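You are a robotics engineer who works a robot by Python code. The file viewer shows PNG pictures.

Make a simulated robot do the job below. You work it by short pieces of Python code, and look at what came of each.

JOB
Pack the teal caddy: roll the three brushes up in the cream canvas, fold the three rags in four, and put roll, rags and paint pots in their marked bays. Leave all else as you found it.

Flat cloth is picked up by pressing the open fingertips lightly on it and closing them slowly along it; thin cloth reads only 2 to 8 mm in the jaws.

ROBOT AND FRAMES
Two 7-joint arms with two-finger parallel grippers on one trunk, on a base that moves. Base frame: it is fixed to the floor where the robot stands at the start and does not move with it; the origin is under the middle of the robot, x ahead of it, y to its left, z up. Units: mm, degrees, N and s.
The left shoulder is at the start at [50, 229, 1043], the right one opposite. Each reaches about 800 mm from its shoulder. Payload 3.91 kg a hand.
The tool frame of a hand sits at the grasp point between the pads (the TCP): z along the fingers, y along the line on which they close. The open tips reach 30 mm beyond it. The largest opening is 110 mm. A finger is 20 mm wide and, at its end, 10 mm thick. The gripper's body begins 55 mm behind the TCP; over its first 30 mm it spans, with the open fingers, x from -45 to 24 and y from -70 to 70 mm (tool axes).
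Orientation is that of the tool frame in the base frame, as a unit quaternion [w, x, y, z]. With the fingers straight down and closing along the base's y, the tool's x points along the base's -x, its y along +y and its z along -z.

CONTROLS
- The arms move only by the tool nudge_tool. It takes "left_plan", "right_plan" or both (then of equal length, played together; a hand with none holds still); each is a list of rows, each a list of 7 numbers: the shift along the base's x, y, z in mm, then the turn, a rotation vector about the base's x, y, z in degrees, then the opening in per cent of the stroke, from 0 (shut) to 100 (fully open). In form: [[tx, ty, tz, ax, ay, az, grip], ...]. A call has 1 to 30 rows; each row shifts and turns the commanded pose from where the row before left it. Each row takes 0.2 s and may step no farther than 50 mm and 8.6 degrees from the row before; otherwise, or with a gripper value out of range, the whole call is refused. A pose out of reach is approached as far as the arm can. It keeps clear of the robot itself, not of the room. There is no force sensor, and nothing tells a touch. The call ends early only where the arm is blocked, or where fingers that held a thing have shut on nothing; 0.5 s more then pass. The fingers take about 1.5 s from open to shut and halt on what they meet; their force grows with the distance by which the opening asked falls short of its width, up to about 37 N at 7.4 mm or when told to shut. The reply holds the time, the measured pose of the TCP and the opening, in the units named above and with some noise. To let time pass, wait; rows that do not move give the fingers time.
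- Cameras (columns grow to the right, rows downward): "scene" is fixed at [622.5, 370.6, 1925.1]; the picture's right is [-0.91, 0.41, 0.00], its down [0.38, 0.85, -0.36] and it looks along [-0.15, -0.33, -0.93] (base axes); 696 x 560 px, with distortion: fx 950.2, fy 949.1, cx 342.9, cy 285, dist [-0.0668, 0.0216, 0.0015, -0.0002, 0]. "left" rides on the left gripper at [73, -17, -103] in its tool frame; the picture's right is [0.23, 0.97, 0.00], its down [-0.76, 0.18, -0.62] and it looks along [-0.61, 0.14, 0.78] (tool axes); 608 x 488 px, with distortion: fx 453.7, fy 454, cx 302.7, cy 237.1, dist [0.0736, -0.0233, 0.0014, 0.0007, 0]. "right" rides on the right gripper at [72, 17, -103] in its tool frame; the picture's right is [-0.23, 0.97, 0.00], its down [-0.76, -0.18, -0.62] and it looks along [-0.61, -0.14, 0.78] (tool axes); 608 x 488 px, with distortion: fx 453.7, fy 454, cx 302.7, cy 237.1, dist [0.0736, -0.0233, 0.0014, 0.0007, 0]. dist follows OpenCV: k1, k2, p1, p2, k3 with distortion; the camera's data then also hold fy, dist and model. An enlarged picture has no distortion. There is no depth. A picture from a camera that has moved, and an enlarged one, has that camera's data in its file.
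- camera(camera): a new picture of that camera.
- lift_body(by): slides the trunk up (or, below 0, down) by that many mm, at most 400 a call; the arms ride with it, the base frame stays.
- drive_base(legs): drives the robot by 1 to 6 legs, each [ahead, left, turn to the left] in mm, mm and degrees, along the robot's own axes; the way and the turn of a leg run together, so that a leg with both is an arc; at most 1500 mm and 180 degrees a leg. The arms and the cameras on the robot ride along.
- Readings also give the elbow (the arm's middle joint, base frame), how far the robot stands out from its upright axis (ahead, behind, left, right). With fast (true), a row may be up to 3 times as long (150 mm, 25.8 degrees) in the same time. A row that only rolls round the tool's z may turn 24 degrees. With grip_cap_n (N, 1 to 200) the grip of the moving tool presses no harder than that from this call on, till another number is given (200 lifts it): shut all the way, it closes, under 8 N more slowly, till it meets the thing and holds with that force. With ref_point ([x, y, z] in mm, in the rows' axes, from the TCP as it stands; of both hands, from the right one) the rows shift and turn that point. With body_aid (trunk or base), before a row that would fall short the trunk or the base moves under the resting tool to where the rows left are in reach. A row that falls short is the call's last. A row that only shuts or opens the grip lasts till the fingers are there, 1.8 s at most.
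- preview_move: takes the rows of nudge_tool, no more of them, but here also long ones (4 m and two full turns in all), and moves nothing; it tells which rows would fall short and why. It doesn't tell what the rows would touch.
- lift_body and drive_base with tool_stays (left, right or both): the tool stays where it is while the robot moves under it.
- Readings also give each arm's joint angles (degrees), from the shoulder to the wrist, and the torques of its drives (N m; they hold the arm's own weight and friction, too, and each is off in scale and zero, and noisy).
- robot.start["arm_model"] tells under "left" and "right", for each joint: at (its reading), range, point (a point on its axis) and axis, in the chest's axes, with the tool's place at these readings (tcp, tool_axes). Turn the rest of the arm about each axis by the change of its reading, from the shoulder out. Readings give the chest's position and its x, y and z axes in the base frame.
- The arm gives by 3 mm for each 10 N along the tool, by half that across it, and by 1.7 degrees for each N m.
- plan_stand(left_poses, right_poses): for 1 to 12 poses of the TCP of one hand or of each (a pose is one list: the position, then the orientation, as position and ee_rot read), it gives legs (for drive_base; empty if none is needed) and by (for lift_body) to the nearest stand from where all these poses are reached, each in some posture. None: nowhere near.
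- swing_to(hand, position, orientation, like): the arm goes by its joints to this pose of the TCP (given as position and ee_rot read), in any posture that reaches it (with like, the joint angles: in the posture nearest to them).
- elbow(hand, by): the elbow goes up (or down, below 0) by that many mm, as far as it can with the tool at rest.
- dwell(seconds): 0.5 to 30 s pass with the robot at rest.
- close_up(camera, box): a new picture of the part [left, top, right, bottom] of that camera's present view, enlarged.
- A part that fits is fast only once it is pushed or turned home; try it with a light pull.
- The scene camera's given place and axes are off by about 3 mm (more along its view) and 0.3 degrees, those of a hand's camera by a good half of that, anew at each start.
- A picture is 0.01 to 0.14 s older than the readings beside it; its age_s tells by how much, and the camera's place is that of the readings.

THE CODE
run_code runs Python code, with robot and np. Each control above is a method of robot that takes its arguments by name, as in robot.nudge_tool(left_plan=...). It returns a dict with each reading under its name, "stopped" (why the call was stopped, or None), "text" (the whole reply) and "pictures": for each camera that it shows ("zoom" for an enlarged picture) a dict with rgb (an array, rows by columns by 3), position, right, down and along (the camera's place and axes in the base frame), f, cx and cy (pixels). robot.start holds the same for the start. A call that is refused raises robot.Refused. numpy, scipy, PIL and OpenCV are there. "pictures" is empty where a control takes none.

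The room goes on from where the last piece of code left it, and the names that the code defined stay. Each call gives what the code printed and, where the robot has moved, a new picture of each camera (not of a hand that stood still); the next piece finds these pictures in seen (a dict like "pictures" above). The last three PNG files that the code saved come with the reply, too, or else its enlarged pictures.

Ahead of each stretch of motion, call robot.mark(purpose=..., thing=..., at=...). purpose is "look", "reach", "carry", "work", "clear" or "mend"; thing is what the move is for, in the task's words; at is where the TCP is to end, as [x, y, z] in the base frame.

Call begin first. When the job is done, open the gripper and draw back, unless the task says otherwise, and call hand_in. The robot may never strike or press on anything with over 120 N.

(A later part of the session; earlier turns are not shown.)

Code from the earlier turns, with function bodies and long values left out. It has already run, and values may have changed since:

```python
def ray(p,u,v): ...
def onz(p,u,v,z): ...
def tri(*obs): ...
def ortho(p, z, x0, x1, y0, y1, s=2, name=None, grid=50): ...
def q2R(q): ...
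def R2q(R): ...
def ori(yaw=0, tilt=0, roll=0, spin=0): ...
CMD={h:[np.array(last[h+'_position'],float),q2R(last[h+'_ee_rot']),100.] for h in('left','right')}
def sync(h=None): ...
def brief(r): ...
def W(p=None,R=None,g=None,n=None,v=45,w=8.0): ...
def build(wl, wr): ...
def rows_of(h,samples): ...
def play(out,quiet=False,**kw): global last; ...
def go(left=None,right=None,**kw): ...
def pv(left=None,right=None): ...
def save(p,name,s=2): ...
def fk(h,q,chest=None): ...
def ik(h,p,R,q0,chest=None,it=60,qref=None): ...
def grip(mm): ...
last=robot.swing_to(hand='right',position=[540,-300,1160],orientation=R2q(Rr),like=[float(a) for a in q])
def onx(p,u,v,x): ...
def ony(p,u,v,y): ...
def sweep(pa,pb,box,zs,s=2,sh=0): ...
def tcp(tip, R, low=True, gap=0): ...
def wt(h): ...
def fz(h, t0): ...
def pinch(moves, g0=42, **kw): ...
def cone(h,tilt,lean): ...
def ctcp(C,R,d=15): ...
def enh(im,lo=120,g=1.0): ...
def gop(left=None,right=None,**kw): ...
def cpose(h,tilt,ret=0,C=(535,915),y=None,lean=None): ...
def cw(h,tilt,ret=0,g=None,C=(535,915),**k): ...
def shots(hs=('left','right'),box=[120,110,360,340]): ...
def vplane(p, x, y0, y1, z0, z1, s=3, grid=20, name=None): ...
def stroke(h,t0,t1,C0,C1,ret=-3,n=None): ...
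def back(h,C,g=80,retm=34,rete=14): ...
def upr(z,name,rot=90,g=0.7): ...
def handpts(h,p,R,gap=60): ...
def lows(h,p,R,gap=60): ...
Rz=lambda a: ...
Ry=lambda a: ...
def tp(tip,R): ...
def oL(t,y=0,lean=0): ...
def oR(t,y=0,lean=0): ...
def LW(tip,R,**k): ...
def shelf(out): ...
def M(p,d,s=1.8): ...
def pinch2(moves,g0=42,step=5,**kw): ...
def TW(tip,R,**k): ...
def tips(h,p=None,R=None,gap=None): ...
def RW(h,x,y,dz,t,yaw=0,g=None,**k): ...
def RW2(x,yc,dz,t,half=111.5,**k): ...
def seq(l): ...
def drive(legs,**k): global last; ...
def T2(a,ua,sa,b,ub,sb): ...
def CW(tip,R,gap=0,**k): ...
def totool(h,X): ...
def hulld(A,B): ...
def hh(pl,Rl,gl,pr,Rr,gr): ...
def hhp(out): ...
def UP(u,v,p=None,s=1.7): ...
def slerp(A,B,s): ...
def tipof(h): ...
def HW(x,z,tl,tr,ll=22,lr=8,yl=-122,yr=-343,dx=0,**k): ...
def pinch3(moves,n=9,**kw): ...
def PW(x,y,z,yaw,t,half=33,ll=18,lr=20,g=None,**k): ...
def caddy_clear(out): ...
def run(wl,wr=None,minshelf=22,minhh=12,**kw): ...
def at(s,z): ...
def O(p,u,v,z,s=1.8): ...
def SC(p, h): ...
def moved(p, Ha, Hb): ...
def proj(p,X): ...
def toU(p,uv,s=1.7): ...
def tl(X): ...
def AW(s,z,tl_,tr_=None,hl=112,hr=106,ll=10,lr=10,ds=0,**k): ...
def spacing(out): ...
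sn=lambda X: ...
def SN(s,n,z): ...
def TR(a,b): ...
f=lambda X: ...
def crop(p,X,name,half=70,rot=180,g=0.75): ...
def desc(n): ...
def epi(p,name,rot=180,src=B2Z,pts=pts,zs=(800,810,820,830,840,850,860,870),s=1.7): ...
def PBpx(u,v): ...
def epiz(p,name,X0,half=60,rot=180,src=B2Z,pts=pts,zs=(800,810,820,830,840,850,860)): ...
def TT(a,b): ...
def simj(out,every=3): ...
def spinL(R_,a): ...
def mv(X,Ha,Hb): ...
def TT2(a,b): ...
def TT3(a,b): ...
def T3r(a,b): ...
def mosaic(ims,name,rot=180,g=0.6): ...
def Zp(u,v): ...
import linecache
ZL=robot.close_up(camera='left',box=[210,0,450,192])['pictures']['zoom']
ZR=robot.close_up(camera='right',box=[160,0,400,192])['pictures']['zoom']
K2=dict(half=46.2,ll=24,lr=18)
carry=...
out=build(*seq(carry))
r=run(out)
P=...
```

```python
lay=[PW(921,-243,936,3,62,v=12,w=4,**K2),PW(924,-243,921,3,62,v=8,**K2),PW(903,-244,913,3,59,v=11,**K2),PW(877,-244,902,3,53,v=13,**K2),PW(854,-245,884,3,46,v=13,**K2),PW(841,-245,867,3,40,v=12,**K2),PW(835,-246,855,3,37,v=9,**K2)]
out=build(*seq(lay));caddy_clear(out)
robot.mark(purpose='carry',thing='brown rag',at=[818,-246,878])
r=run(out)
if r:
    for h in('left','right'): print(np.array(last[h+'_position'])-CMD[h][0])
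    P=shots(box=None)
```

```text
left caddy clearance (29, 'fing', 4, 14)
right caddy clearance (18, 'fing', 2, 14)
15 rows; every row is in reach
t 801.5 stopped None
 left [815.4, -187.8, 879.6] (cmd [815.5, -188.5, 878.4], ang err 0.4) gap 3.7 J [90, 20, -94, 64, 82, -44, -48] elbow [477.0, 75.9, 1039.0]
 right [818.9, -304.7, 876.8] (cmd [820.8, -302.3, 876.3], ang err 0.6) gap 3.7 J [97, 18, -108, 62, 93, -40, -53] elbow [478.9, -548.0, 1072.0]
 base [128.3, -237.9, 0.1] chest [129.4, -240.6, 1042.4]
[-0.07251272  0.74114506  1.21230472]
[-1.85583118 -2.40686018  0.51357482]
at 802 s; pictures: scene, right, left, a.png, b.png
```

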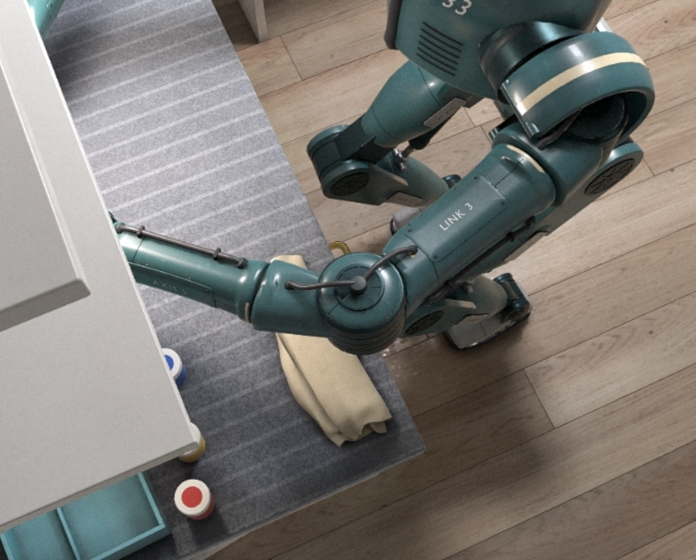

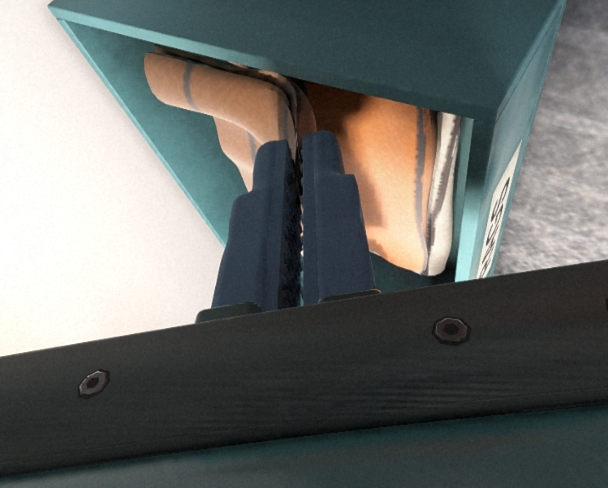

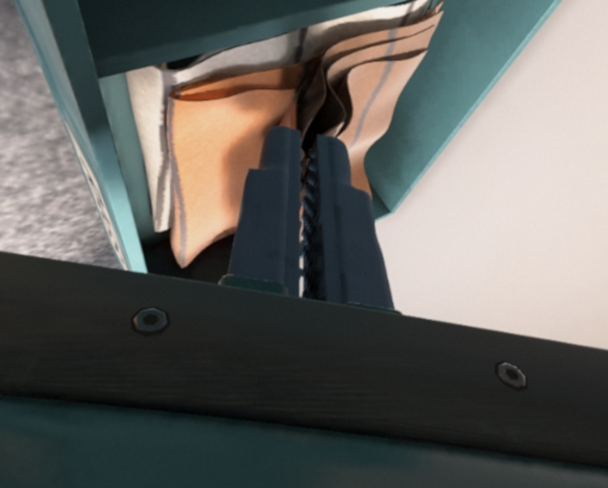

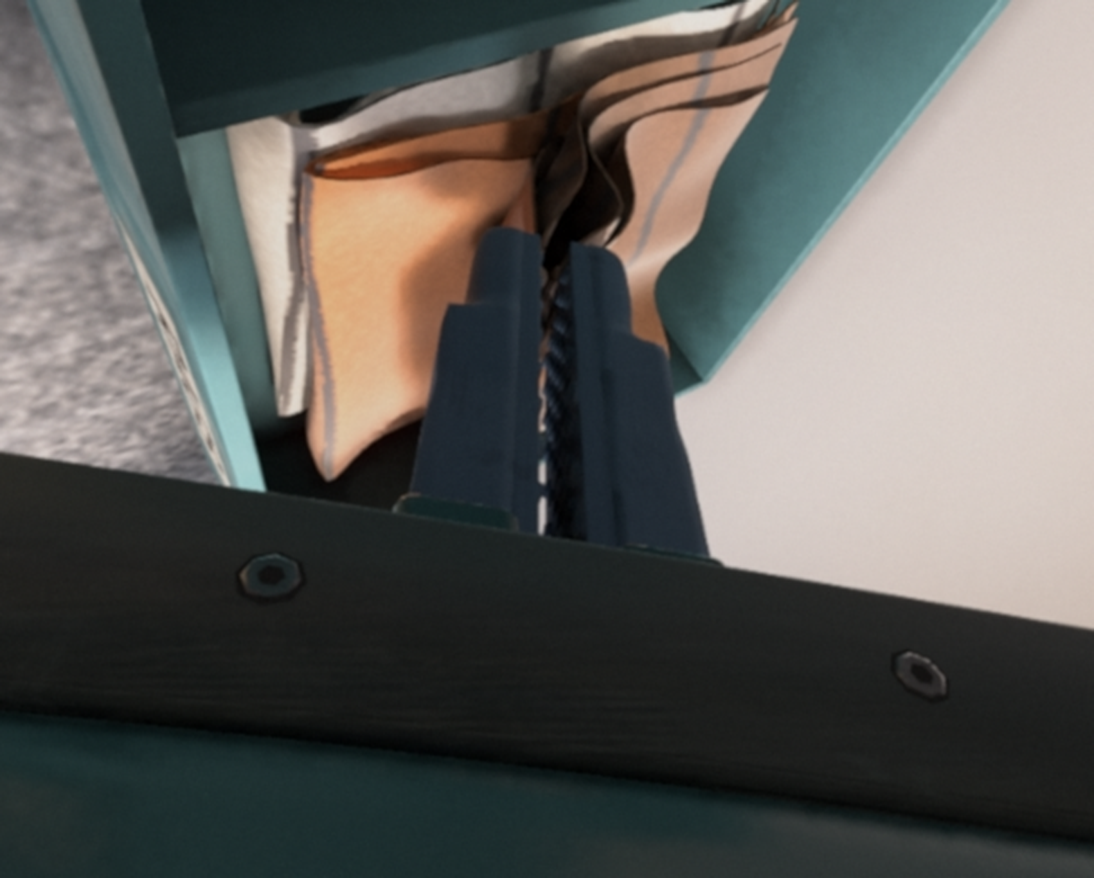

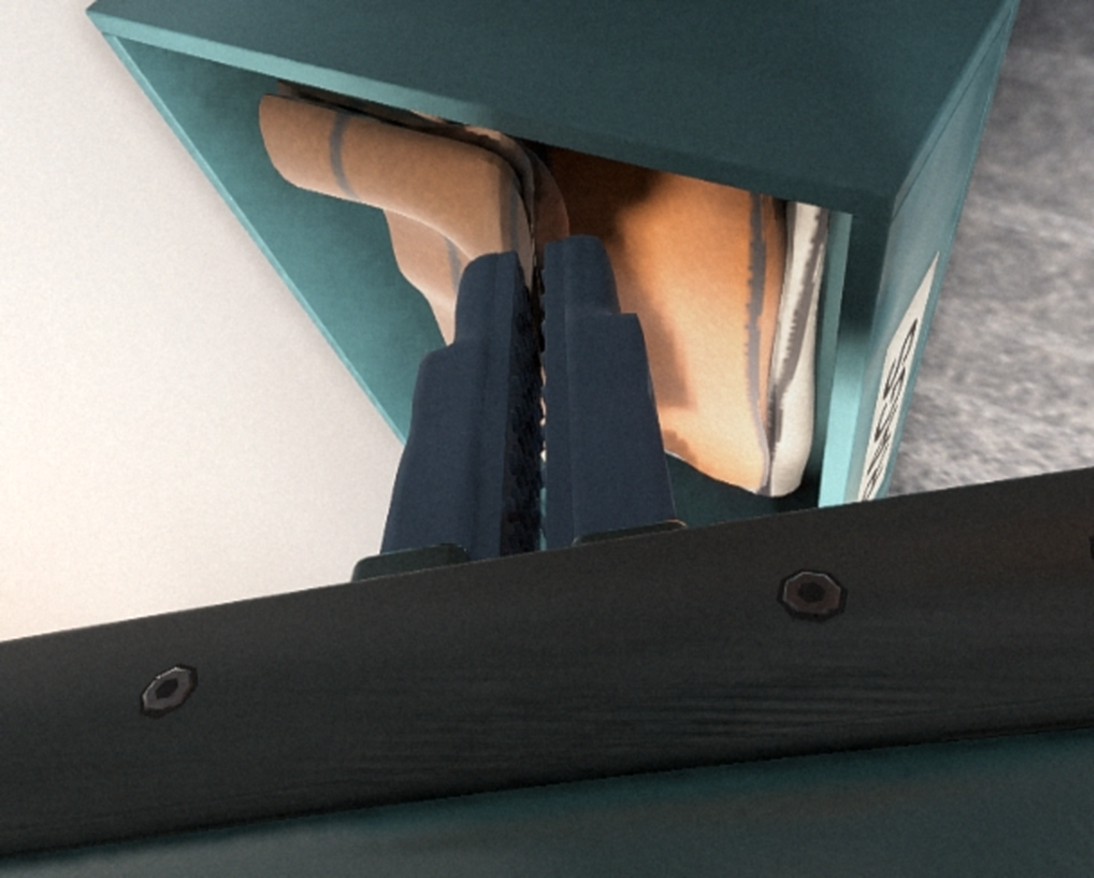

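```python
for n,uv in dict(top_corner=(769,90),c2=(782,45),c3=(797,18),top_st=(700,110),bend=(632,125),top_hem=(700,225),orange_crest=(310,170)).items(): print(n,[O(P['left'],*uv,z).round().tolist() for z in(820,828,836)])
for n,uv in dict(crease_end=(262,110),crease_st=(338,130),hem=(385,212)).items(): print(n,[O(P['right'],*uv,z).round().tolist() for z in(828,836,844,852)])
print('front wall',O(P['left'],178,140,848).round(),O(P['left'],265,490,848).round())
```

```text
top_corner [[928.0, -209.0, 820.0], [914.0, -199.0, 828.0], [901.0, -189.0, 836.0]]
c2 [[922.0, -195.0, 820.0], [909.0, -186.0, 828.0], [896.0, -177.0, 836.0]]
c3 [[922.0, -188.0, 820.0], [909.0, -180.0, 828.0], [896.0, -171.0, 836.0]]
top_st [[904.0, -209.0, 820.0], [893.0, -199.0, 828.0], [881.0, -189.0, 836.0]]
bend [[883.0, -208.0, 820.0], [873.0, -198.0, 828.0], [863.0, -188.0, 836.0]]
top_hem [[933.0, -262.0, 820.0], [920.0, -248.0, 828.0], [906.0, -234.0, 836.0]]
orange_crest [[804.0, -197.0, 820.0], [800.0, -188.0, 828.0], [797.0, -179.0, 836.0]]
crease_end [[940.0, -284.0, 828.0], [927.0, -294.0, 836.0], [913.0, -304.0, 844.0], [899.0, -313.0, 852.0]]
crease_st [[913.0, -286.0, 828.0], [902.0, -296.0, 836.0], [890.0, -305.0, 844.0], [878.0, -315.0, 852.0]]
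hem [[910.0, -261.0, 828.0], [898.0, -273.0, 836.0], [887.0, -284.0, 844.0], [875.0, -296.0, 852.0]]
front wall [ 776. -156.  848.] [ 781. -259.  848.]
at 802 s; pictures: none, as the robot has not moved
```

```python
rel=[PW(832,-246,850,3,39,v=6,**K2),PW(832,-246,850,3,39,g=grip(15),n=1,**K2),PW(831,-246,851,3,39,n=2,**K2),PW(814,-247,875,3,39,v=14,**K2),PW(790,-248,912,3,39,v=22,**K2)]
out=build(*seq(rel));caddy_clear(out)
robot.mark(purpose='clear',thing='brown rag',at=[772,-248,935])
r=run(out)
if r: P=shots(box=None)
```

```text
left caddy clearance (18, 'fing', 0, 2)
right caddy clearance (14, 'fing', 2, 2)
11 rows; every row is in reach
t 805.0 stopped None
 left [769.5, -189.5, 936.1] (cmd [769.7, -190.6, 934.8], ang err 0.4) gap 14.6 J [97, 27, -95, 81, 76, -48, -35] elbow [461.8, 112.0, 1074.0]
 right [773.4, -306.4, 933.5] (cmd [775.0, -304.3, 932.7], ang err 0.5) gap 14.6 J [106, 26, -110, 79, 87, -42, -39] elbow [457.9, -585.8, 1117.0]
 base [128.3, -237.9, 0.1] chest [129.5, -240.7, 1043.0]
at 805 s; pictures: scene, right, left, a.png, b.png
```

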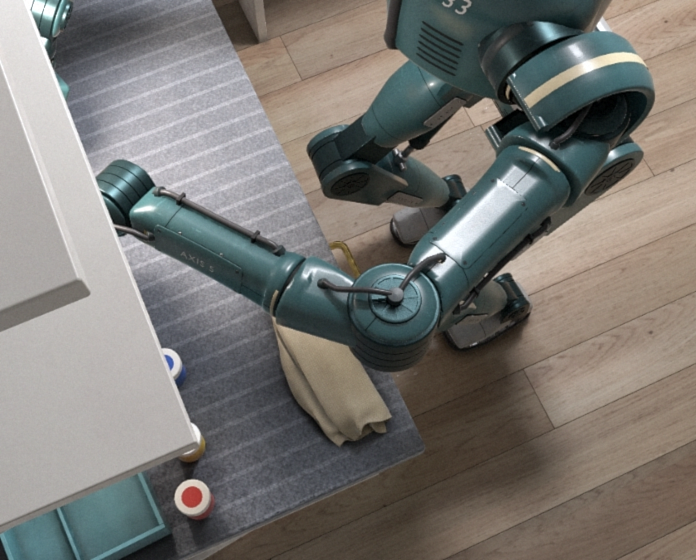

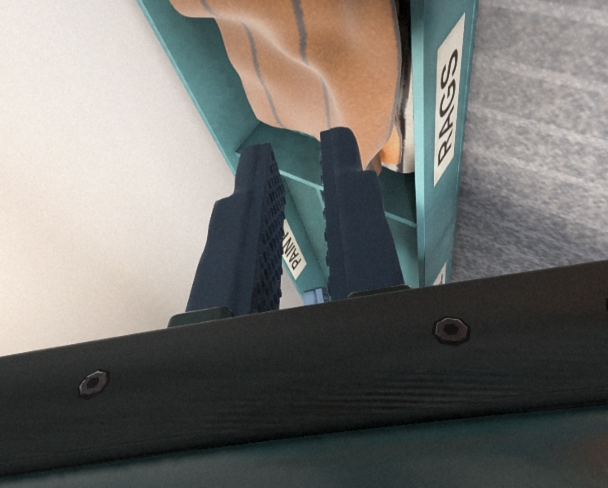

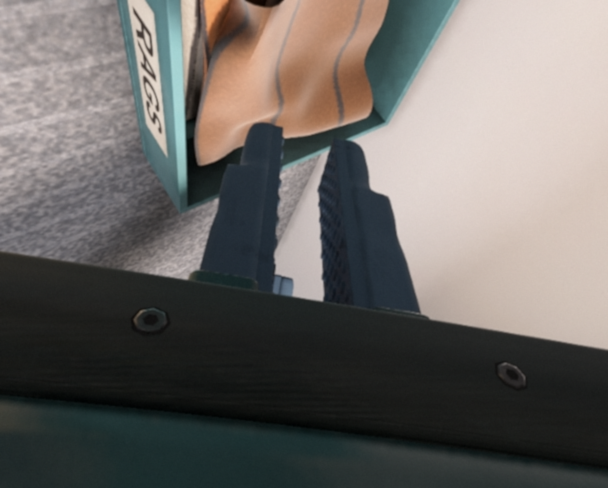

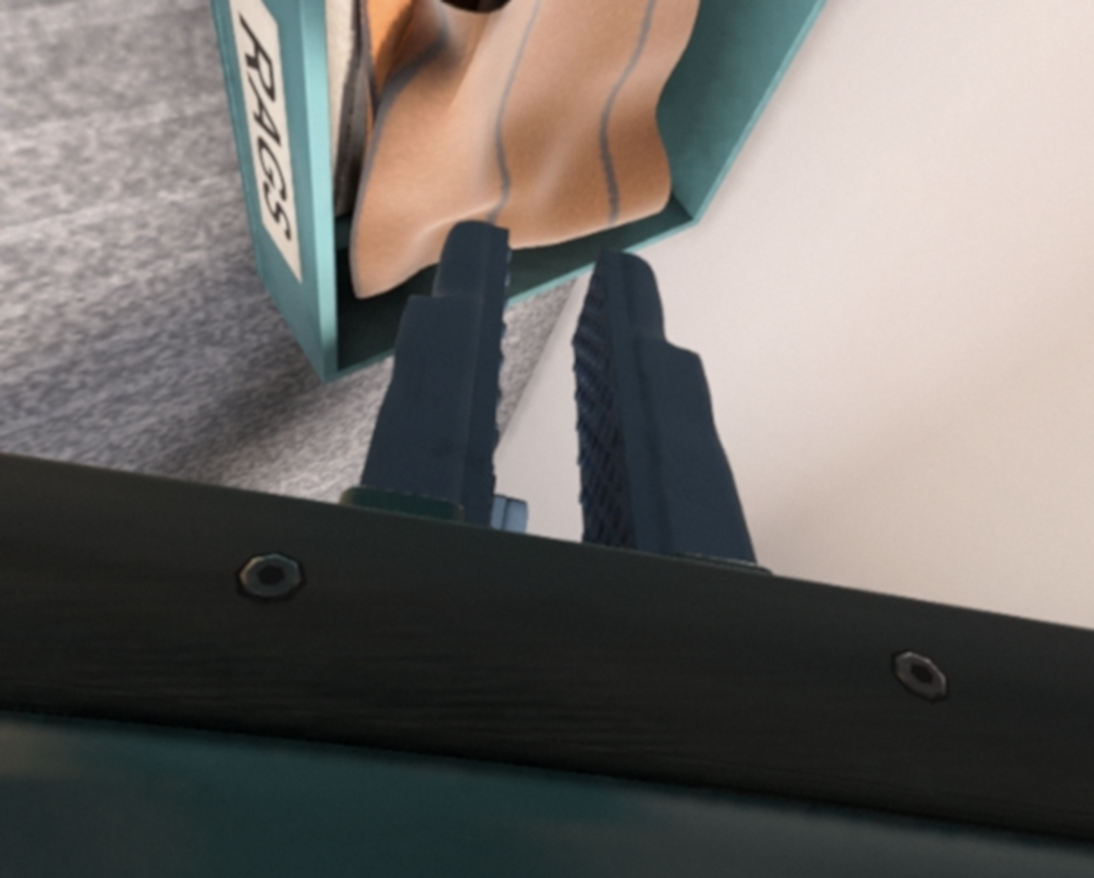

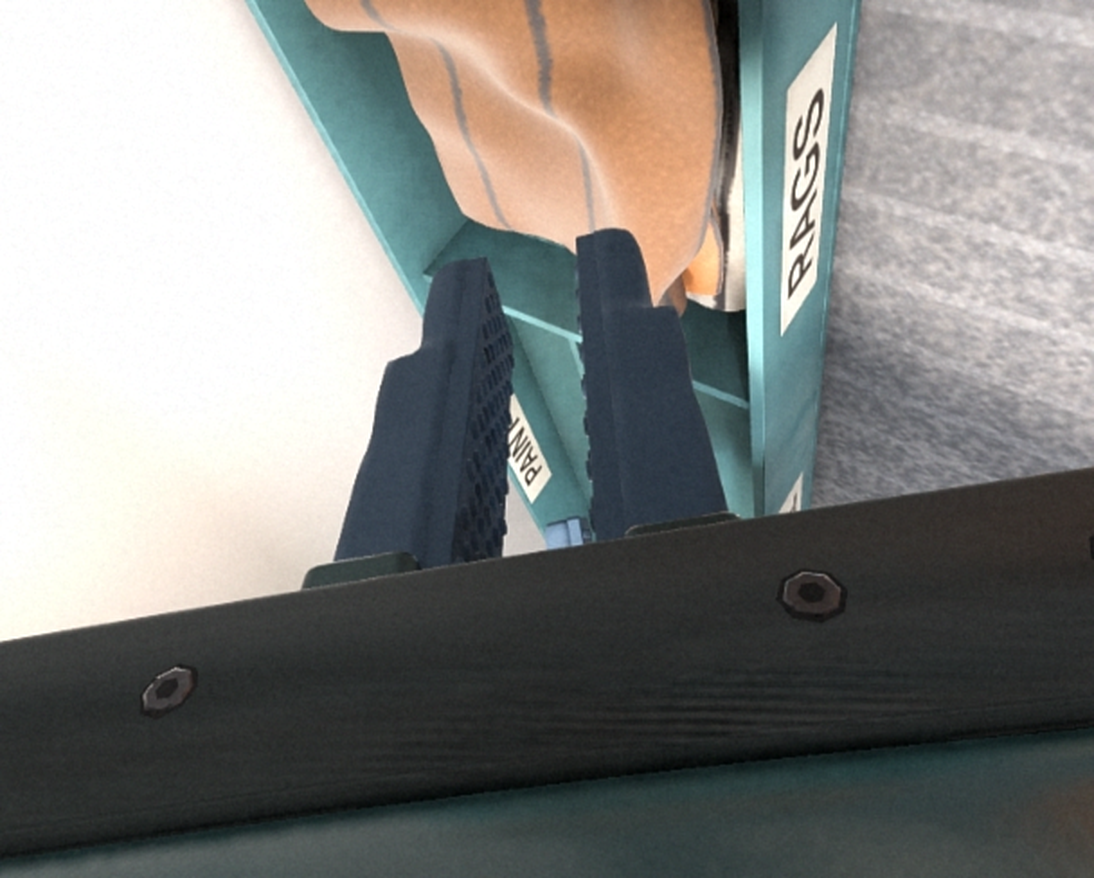

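```python
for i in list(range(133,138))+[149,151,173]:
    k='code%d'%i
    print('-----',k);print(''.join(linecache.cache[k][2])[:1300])
SZ=robot.close_up(camera='scene',box=[200,240,440,460])['pictures']['zoom'];save(SZ,'a.png',1.5)
ortho(SZ,820,430,600,-130,200,s=3,name='b.png',grid=20)
```

```text
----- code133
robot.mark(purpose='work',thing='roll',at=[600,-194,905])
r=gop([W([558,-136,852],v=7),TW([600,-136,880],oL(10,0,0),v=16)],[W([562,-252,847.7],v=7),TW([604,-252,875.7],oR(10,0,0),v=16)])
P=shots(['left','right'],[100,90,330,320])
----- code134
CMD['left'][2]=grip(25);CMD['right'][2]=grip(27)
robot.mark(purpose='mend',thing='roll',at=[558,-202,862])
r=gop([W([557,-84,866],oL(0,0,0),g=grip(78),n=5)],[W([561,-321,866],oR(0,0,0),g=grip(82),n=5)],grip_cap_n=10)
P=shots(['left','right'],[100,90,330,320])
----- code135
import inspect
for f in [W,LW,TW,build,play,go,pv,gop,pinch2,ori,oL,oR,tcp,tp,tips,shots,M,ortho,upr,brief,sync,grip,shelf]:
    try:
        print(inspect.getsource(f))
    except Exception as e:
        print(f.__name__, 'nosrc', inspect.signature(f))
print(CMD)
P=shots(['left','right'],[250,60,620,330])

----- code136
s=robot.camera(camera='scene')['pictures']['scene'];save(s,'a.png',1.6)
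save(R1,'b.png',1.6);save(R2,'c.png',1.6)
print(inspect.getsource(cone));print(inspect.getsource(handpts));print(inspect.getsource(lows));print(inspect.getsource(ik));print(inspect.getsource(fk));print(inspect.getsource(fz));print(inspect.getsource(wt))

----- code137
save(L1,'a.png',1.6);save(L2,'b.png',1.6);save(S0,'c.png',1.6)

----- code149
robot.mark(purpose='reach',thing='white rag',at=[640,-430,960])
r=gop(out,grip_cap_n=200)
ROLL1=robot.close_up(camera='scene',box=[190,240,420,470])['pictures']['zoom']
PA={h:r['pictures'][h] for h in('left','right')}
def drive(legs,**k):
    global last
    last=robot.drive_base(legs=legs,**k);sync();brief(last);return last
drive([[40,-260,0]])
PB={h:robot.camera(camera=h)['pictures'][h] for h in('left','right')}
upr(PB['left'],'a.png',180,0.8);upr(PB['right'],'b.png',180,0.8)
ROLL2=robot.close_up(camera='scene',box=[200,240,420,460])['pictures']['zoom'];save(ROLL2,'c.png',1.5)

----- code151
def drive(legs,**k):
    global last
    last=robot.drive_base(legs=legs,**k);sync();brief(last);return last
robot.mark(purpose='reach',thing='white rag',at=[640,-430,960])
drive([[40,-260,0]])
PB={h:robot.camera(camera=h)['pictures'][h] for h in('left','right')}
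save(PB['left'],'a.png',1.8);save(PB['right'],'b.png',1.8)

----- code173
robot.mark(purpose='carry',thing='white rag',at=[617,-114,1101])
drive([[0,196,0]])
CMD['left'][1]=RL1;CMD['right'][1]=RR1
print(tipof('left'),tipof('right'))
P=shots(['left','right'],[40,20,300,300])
at 805 s; pictures: a.png, b.png
```

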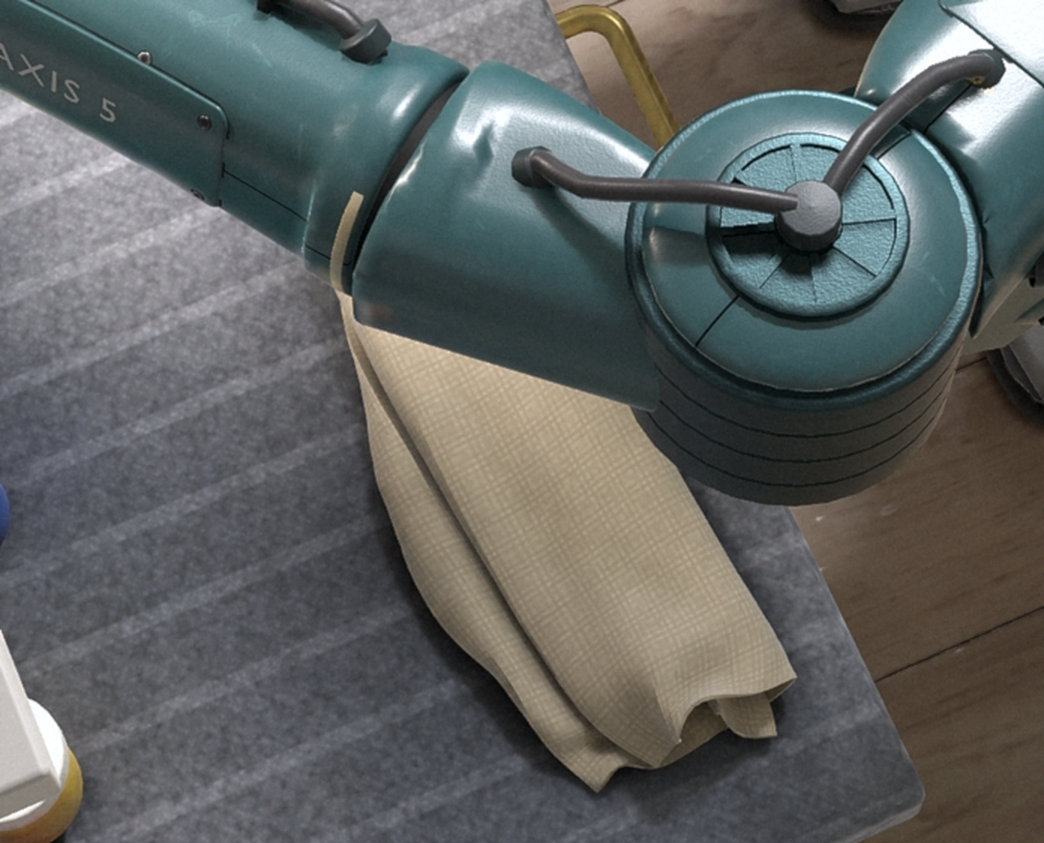

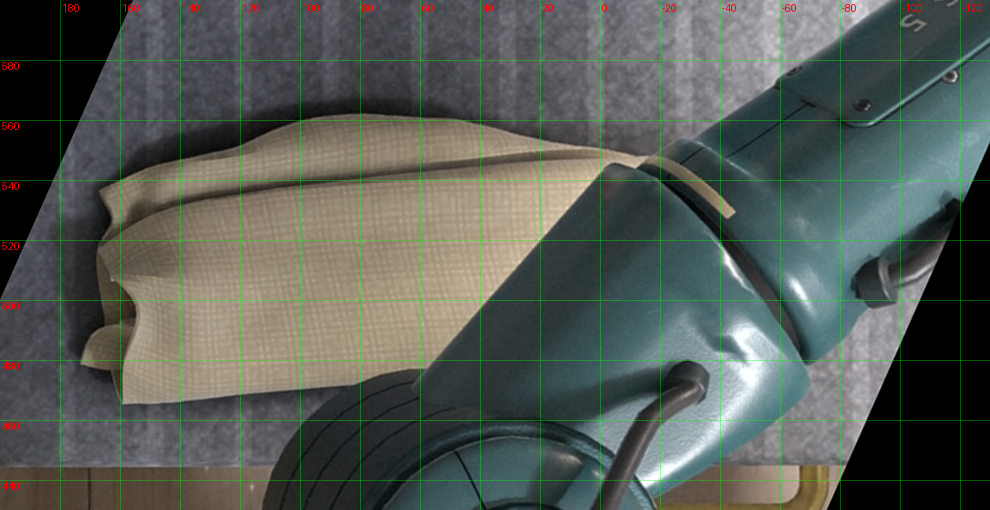

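```python
print({k:v for k,v in last.items() if k not in('pictures','text') and 'joint' not in k and 'torq' not in k})
s=robot.camera(camera='scene')['pictures']['scene']
for n,(u,v,z) in dict(handle_top=(345,243,740),handle_mid=(365,283,740),handle_bot=(377,318,740),edge=(330,240,800),edge2=(425,450,800)).items(): print(n,[onz(s,u,v,zz).round() for zz in (z-40,z,z+30)])
print(ray(s,308,165), ray(s,373,285))
for zz in(300,400,500): print('knees',zz,onz(s,308,165,zz).round(),onz(s,373,285,zz).round())
for zz in(800,900,1000,1100): print('trunk',zz,onz(s,387,30,zz).round(),onz(s,400,60,zz).round())
```

```text
{'stopped': None, 't': 805.0, 'left_position': [769.5, -189.5, 936.1], 'left_ee_rot': [0.368, 0.686, 0.62, 0.099], 'left_finger_gap': 14.6, 'left_elbow': [461.8, 112.0, 1074.0], 'right_position': [773.4, -306.4, 933.5], 'right_ee_rot': [-0.337, 0.712, -0.604, 0.119], 'right_finger_gap': 14.6, 'right_elbow': [457.9, -585.8, 1117.0], 'trunk travel left (down, up)': [-262.0, 241.0], 'robot x, y, heading': [128.3, -237.9, 0.1], 'stands out': [680.0, 300.0, 420.0, 420.0], 'chest position': [129.5, -240.7, 1043.0], 'chest axes': [[1.0, 0.0011, 0.0001], [-0.0011, 1.0, 0.0], [-0.0001, 0.0, 1.0]]}
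handle_top [array([ 403., -116.,  700.]), array([ 411., -100.,  740.]), array([416., -88., 770.])]
handle_mid [array([403., -49., 700.]), array([410., -36., 740.]), array([415., -25., 770.])]
handle_bot [array([409.,   4., 700.]), array([416.,  16., 740.]), array([421.,  25., 770.])]
edge [array([ 431., -104.,  760.]), array([437., -88., 800.]), array([442., -76., 830.])]
edge2 [array([437., 202., 760.]), array([443., 208., 800.]), array([448., 213., 830.])]
(array([ 622.5,  370.6, 1925.1]), array([-0.15826088, -0.44663982, -0.88060568])) (array([ 622.5,  370.6, 1925.1]), array([-0.174174  , -0.31450055, -0.93314137]))
knees 300 [ 330. -454.  300.] [ 319. -177.  300.]
knees 400 [ 348. -403.  400.] [ 338. -143.  400.]
knees 500 [ 366. -352.  500.] [ 357. -110.  500.]
trunk 800 [ 232. -355.  800.] [ 237. -301.  800.]
trunk 900 [ 267. -290.  900.] [ 271. -241.  900.]
trunk 1000 [ 302. -226. 1000.] [ 305. -182. 1000.]
trunk 1100 [ 336. -161. 1100.] [ 340. -122. 1100.]
at 805 s; pictures: none, as the robot has not moved
```

```python
def fakecam(h,p,R_):
    q=dict(P[h]);s=-1 if h=='left' else 1
    q['position']=list(p+R_.apply([72.5,s*17,-103]));q['right']=list(R_.apply([-s*0.23,0.97,0]));q['down']=list(R_.apply([-0.76,-s*0.18,-0.62]));q['along']=list(R_.apply([-0.61,-s*0.14,0.78]));return q
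cs=[(795,-185,830),(925,-180,830),(930,-310,830),(798,-315,830)]
for args in [(720,-240,950,0,38,75,14,14),(700,-235,960,0,42,90,5,5),(720,-235,960,0,45,100,0,0),(690,-235,950,0,50,100,0,0)]:
    a,b=PW(*args)
    for h,w in(('left',a),('right',b)):
        q=fakecam(h,w['p'],w['R']);print(args,h,[proj(q,c).round().astype(int).tolist() for c in cs])
```

```text
(720, -240, 950, 0, 38, 75, 14, 14) left [[281, 3], [443, -25], [378, 127], [253, 171]]
(720, -240, 950, 0, 38, 75, 14, 14) right [[350, 155], [226, 122], [147, -40], [310, -35]]
(700, -235, 960, 0, 42, 90, 5, 5) left [[267, 65], [396, 41], [350, 172], [242, 214]]
(700, -235, 960, 0, 42, 90, 5, 5) right [[359, 190], [250, 158], [193, 15], [323, 17]]
(720, -235, 960, 0, 45, 100, 0, 0) left [[223, 104], [352, 79], [316, 206], [206, 254]]
(720, -235, 960, 0, 45, 100, 0, 0) right [[396, 229], [285, 192], [239, 54], [369, 58]]
(690, -235, 950, 0, 50, 100, 0, 0) left [[247, 102], [357, 72], [321, 196], [226, 247]]
(690, -235, 950, 0, 50, 100, 0, 0) right [[375, 222], [280, 182], [235, 48], [344, 57]]
at 805 s; pictures: none, as the robot has not moved
```

```python
robot.mark(purpose='clear',thing='brown rag',at=[695,-240,980])
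r=run(*seq([PW(712,-240,958,0,37,85,8,8,g=grip(50),v=30)]))
if r:
    P=shots(box=None)
    ZL=robot.close_up(camera='left',box=[190,0,490,240])['pictures']['zoom'];upr(ZL,'a.png',-90,0.8)
    ZR=robot.close_up(camera='right',box=[120,0,420,240])['pictures']['zoom'];upr(ZR,'b.png',90,0.9)
```

```text
4 rows; every row is in reach
t 806.8 stopped None
 left [694.1, -149.2, 984.0] (cmd [694.1, -150.8, 983.2], ang err 0.3) gap 50.3 J [109, 33, -98, 99, 75, -68, -22] elbow [436.0, 140.9, 1127.2]
 right [691.9, -330.6, 980.7] (cmd [694.1, -329.2, 980.2], ang err 0.6) gap 50.0 J [121, 30, -113, 100, 82, -58, -19] elbow [423.0, -609.0, 1176.1]
 base [128.3, -237.9, 0.1] chest [129.6, -240.8, 1041.8]
at 807 s; pictures: scene, right, left, a.png, b.png
```

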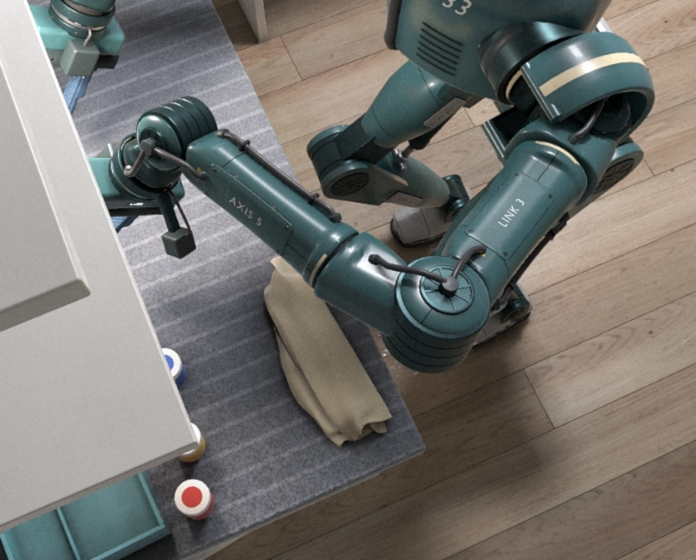

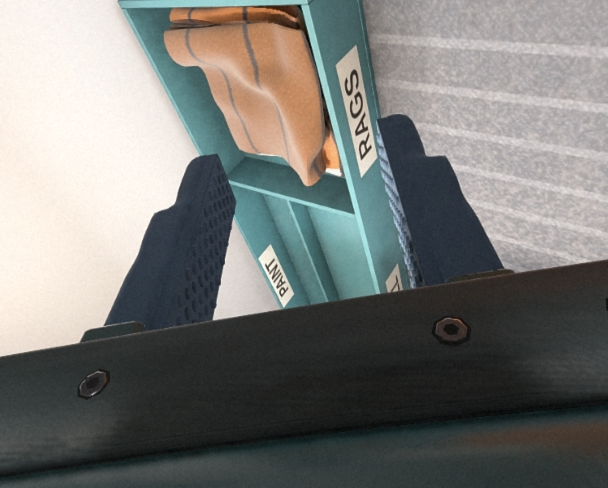

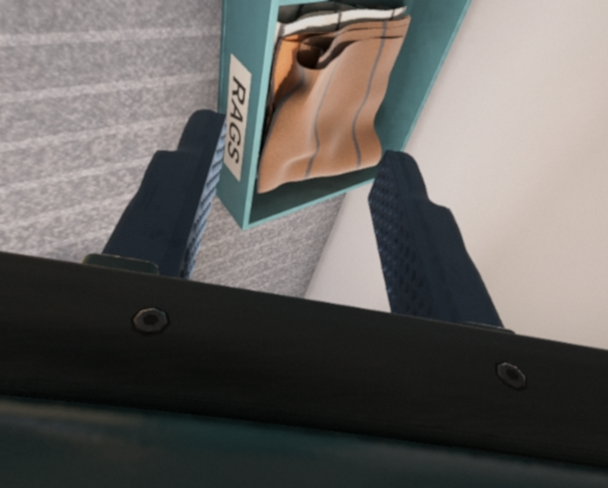

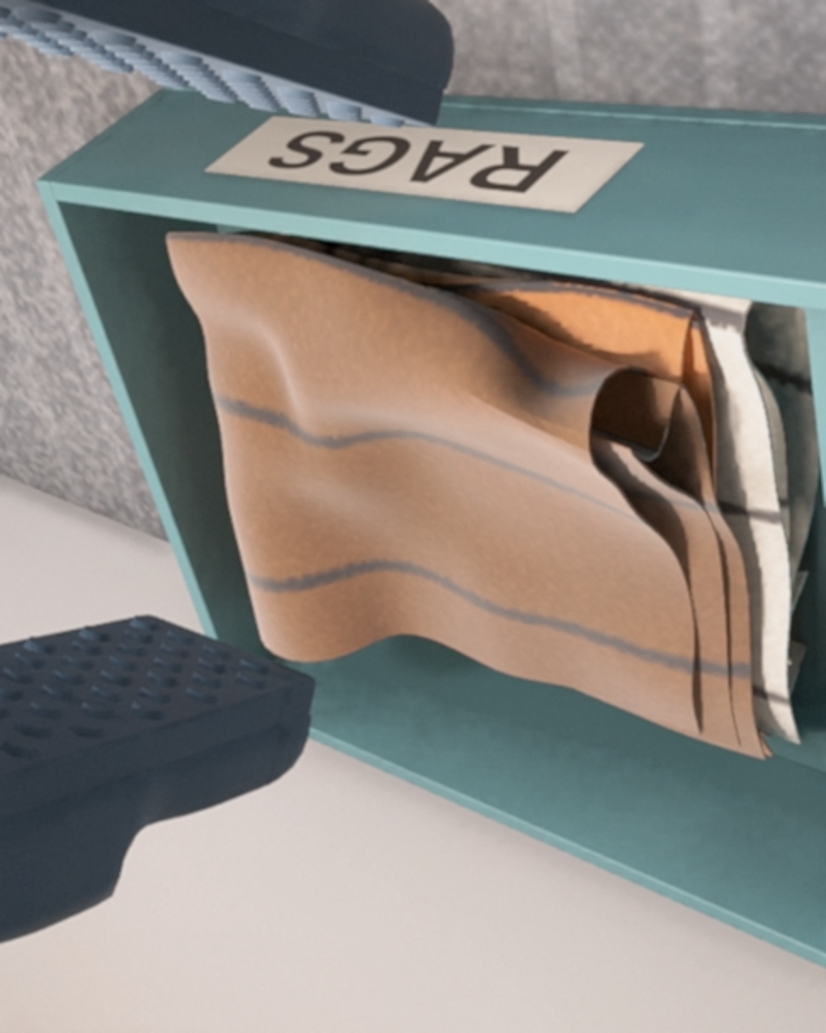

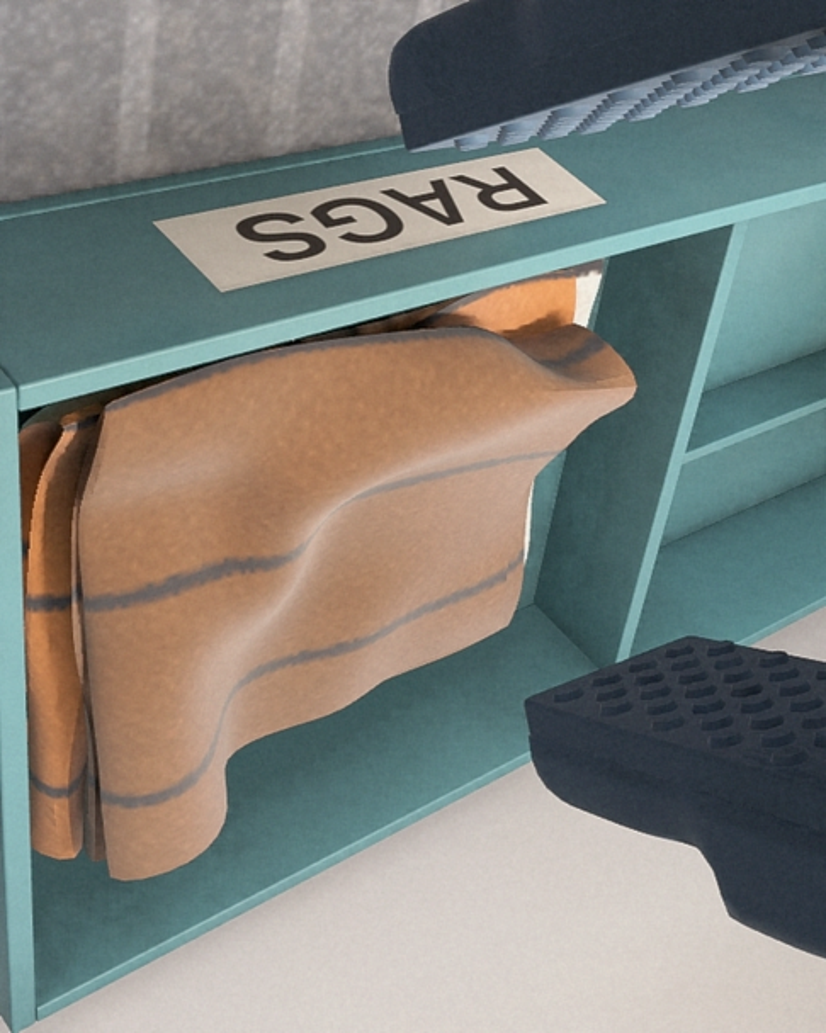

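```python
hL,wL=ZL['rgb'].shape[:2]
def uL(u,v): return (v/1.7, hL-1-u/1.7)      # picture was turned clockwise
def uR(u,v): return (wL-1-v/1.7, u/1.7)      # picture was turned counter-clockwise
for n,a,b in [('loop stripe',(615,375),(598,345)),('loop top',(590,430),(636,390)),('crest',(682,387),(577,325)),('st2 left',(660,525),(556,455)),('st3 left',(695,668),(524,556)),('far corner',(702,735),(515,622)),('crest right',(167,236),(106,407)),('st2 right',(216,402),(82,600)),('st3 right',(250,582),(100,800)),('hem right',(300,660),(200,850)),('orange crest',(697,316),(577,277))]:
    print(n,tri((ZL,*uL(*a)),(ZR,*uR(*b))))
Z6=robot.close_up(camera='left',box=[270,5,390,101])['pictures']['zoom'];upr(Z6,'a.png',180,0.6)
```

```text
loop stripe (array([ 809.1, -196. ,  838.2]), [2.5, 2.5])
loop top (array([ 812.6, -194.5,  850.9]), [2.9, 2.9])
crest (array([ 816.1, -189.5,  825.6]), [0.2, 0.2])
st2 left (array([ 847.2, -193.1,  832.6]), [1.1, 1.1])
st3 left (array([ 885.8, -189.9,  829.3]), [0.8, 0.8])
far corner (array([ 906.1, -189.4,  830.9]), [0.4, 0.4])
crest right (array([ 799.4, -306. ,  835.6]), [1.5, 1.5])
st2 right (array([ 847.2, -306.5,  833.9]), [0.2, 0.2])
st3 right (array([ 898.7, -303.5,  841.7]), [0.8, 0.8])
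hem right (array([ 913.9, -285.6,  850.1]), [1.2, 1.2])
orange crest (array([ 804.8, -188.9,  820.3]), [1.4, 1.4])
at 807 s; pictures: a.png
```

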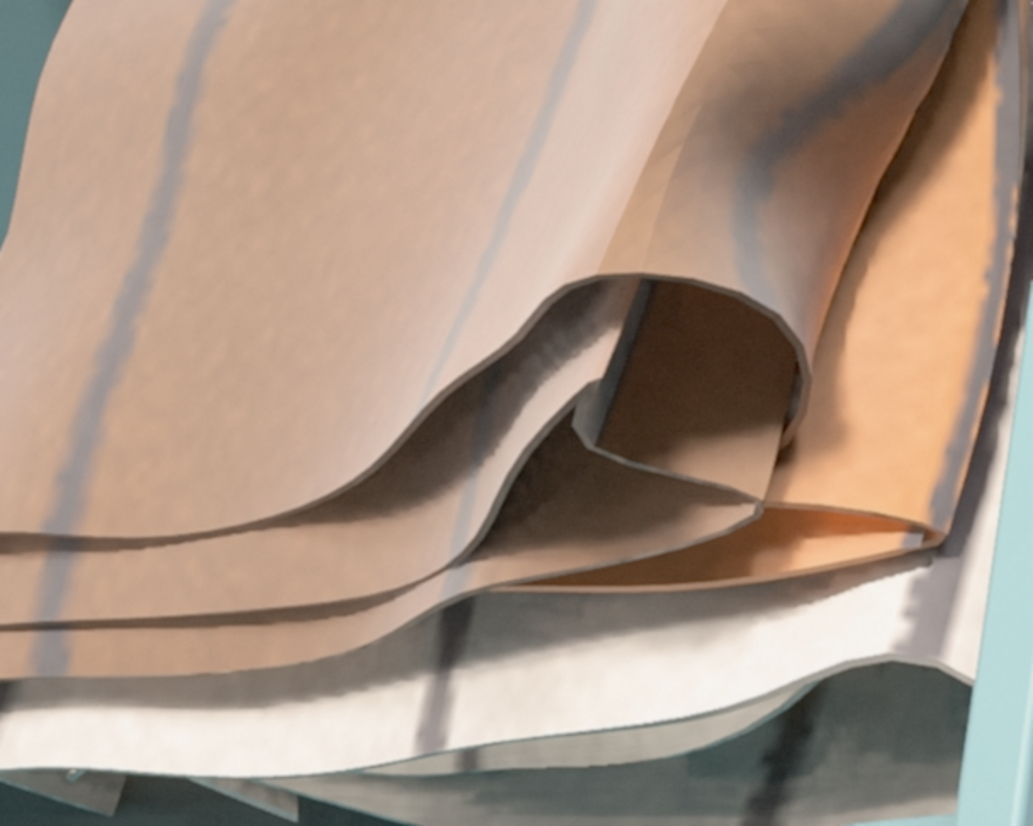

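```python
RAGS_L,RAGS_R=ZL,ZR
robot.mark(purpose='reach',thing='brush roll',at=[503,143,835])
drive([[4,253,0]])
PD={h:robot.camera(camera=h)['pictures'][h] for h in('left','right')}
save(PD['left'],'a.png',1.8);save(PD['right'],'b.png',1.8)
SD=robot.close_up(camera='scene',box=[0,230,440,560])['pictures']['zoom'];save(SD,'c.png',1.5)
```

```text
t 809.7 stopped None
 left [698.3, 98.9, 984.0] (cmd [698.3, 98.9, 984.0], ang err 0.0) gap 50.3 J [109, 33, -98, 99, 75, -68, -22] elbow [441.0, 391.1, 1127.0]
 right [695.8, -82.2, 980.6] (cmd [695.8, -82.2, 980.6], ang err 0.0) gap 50.0 J [121, 30, -113, 100, 82, -58, -19] elbow [425.0, -360.0, 1176.0]
 base [135.1, 8.3, 0.0] chest [133.4, 9.6, 1042.1]
at 810 s; pictures: scene, right, left, a.png, b.png, c.png
```

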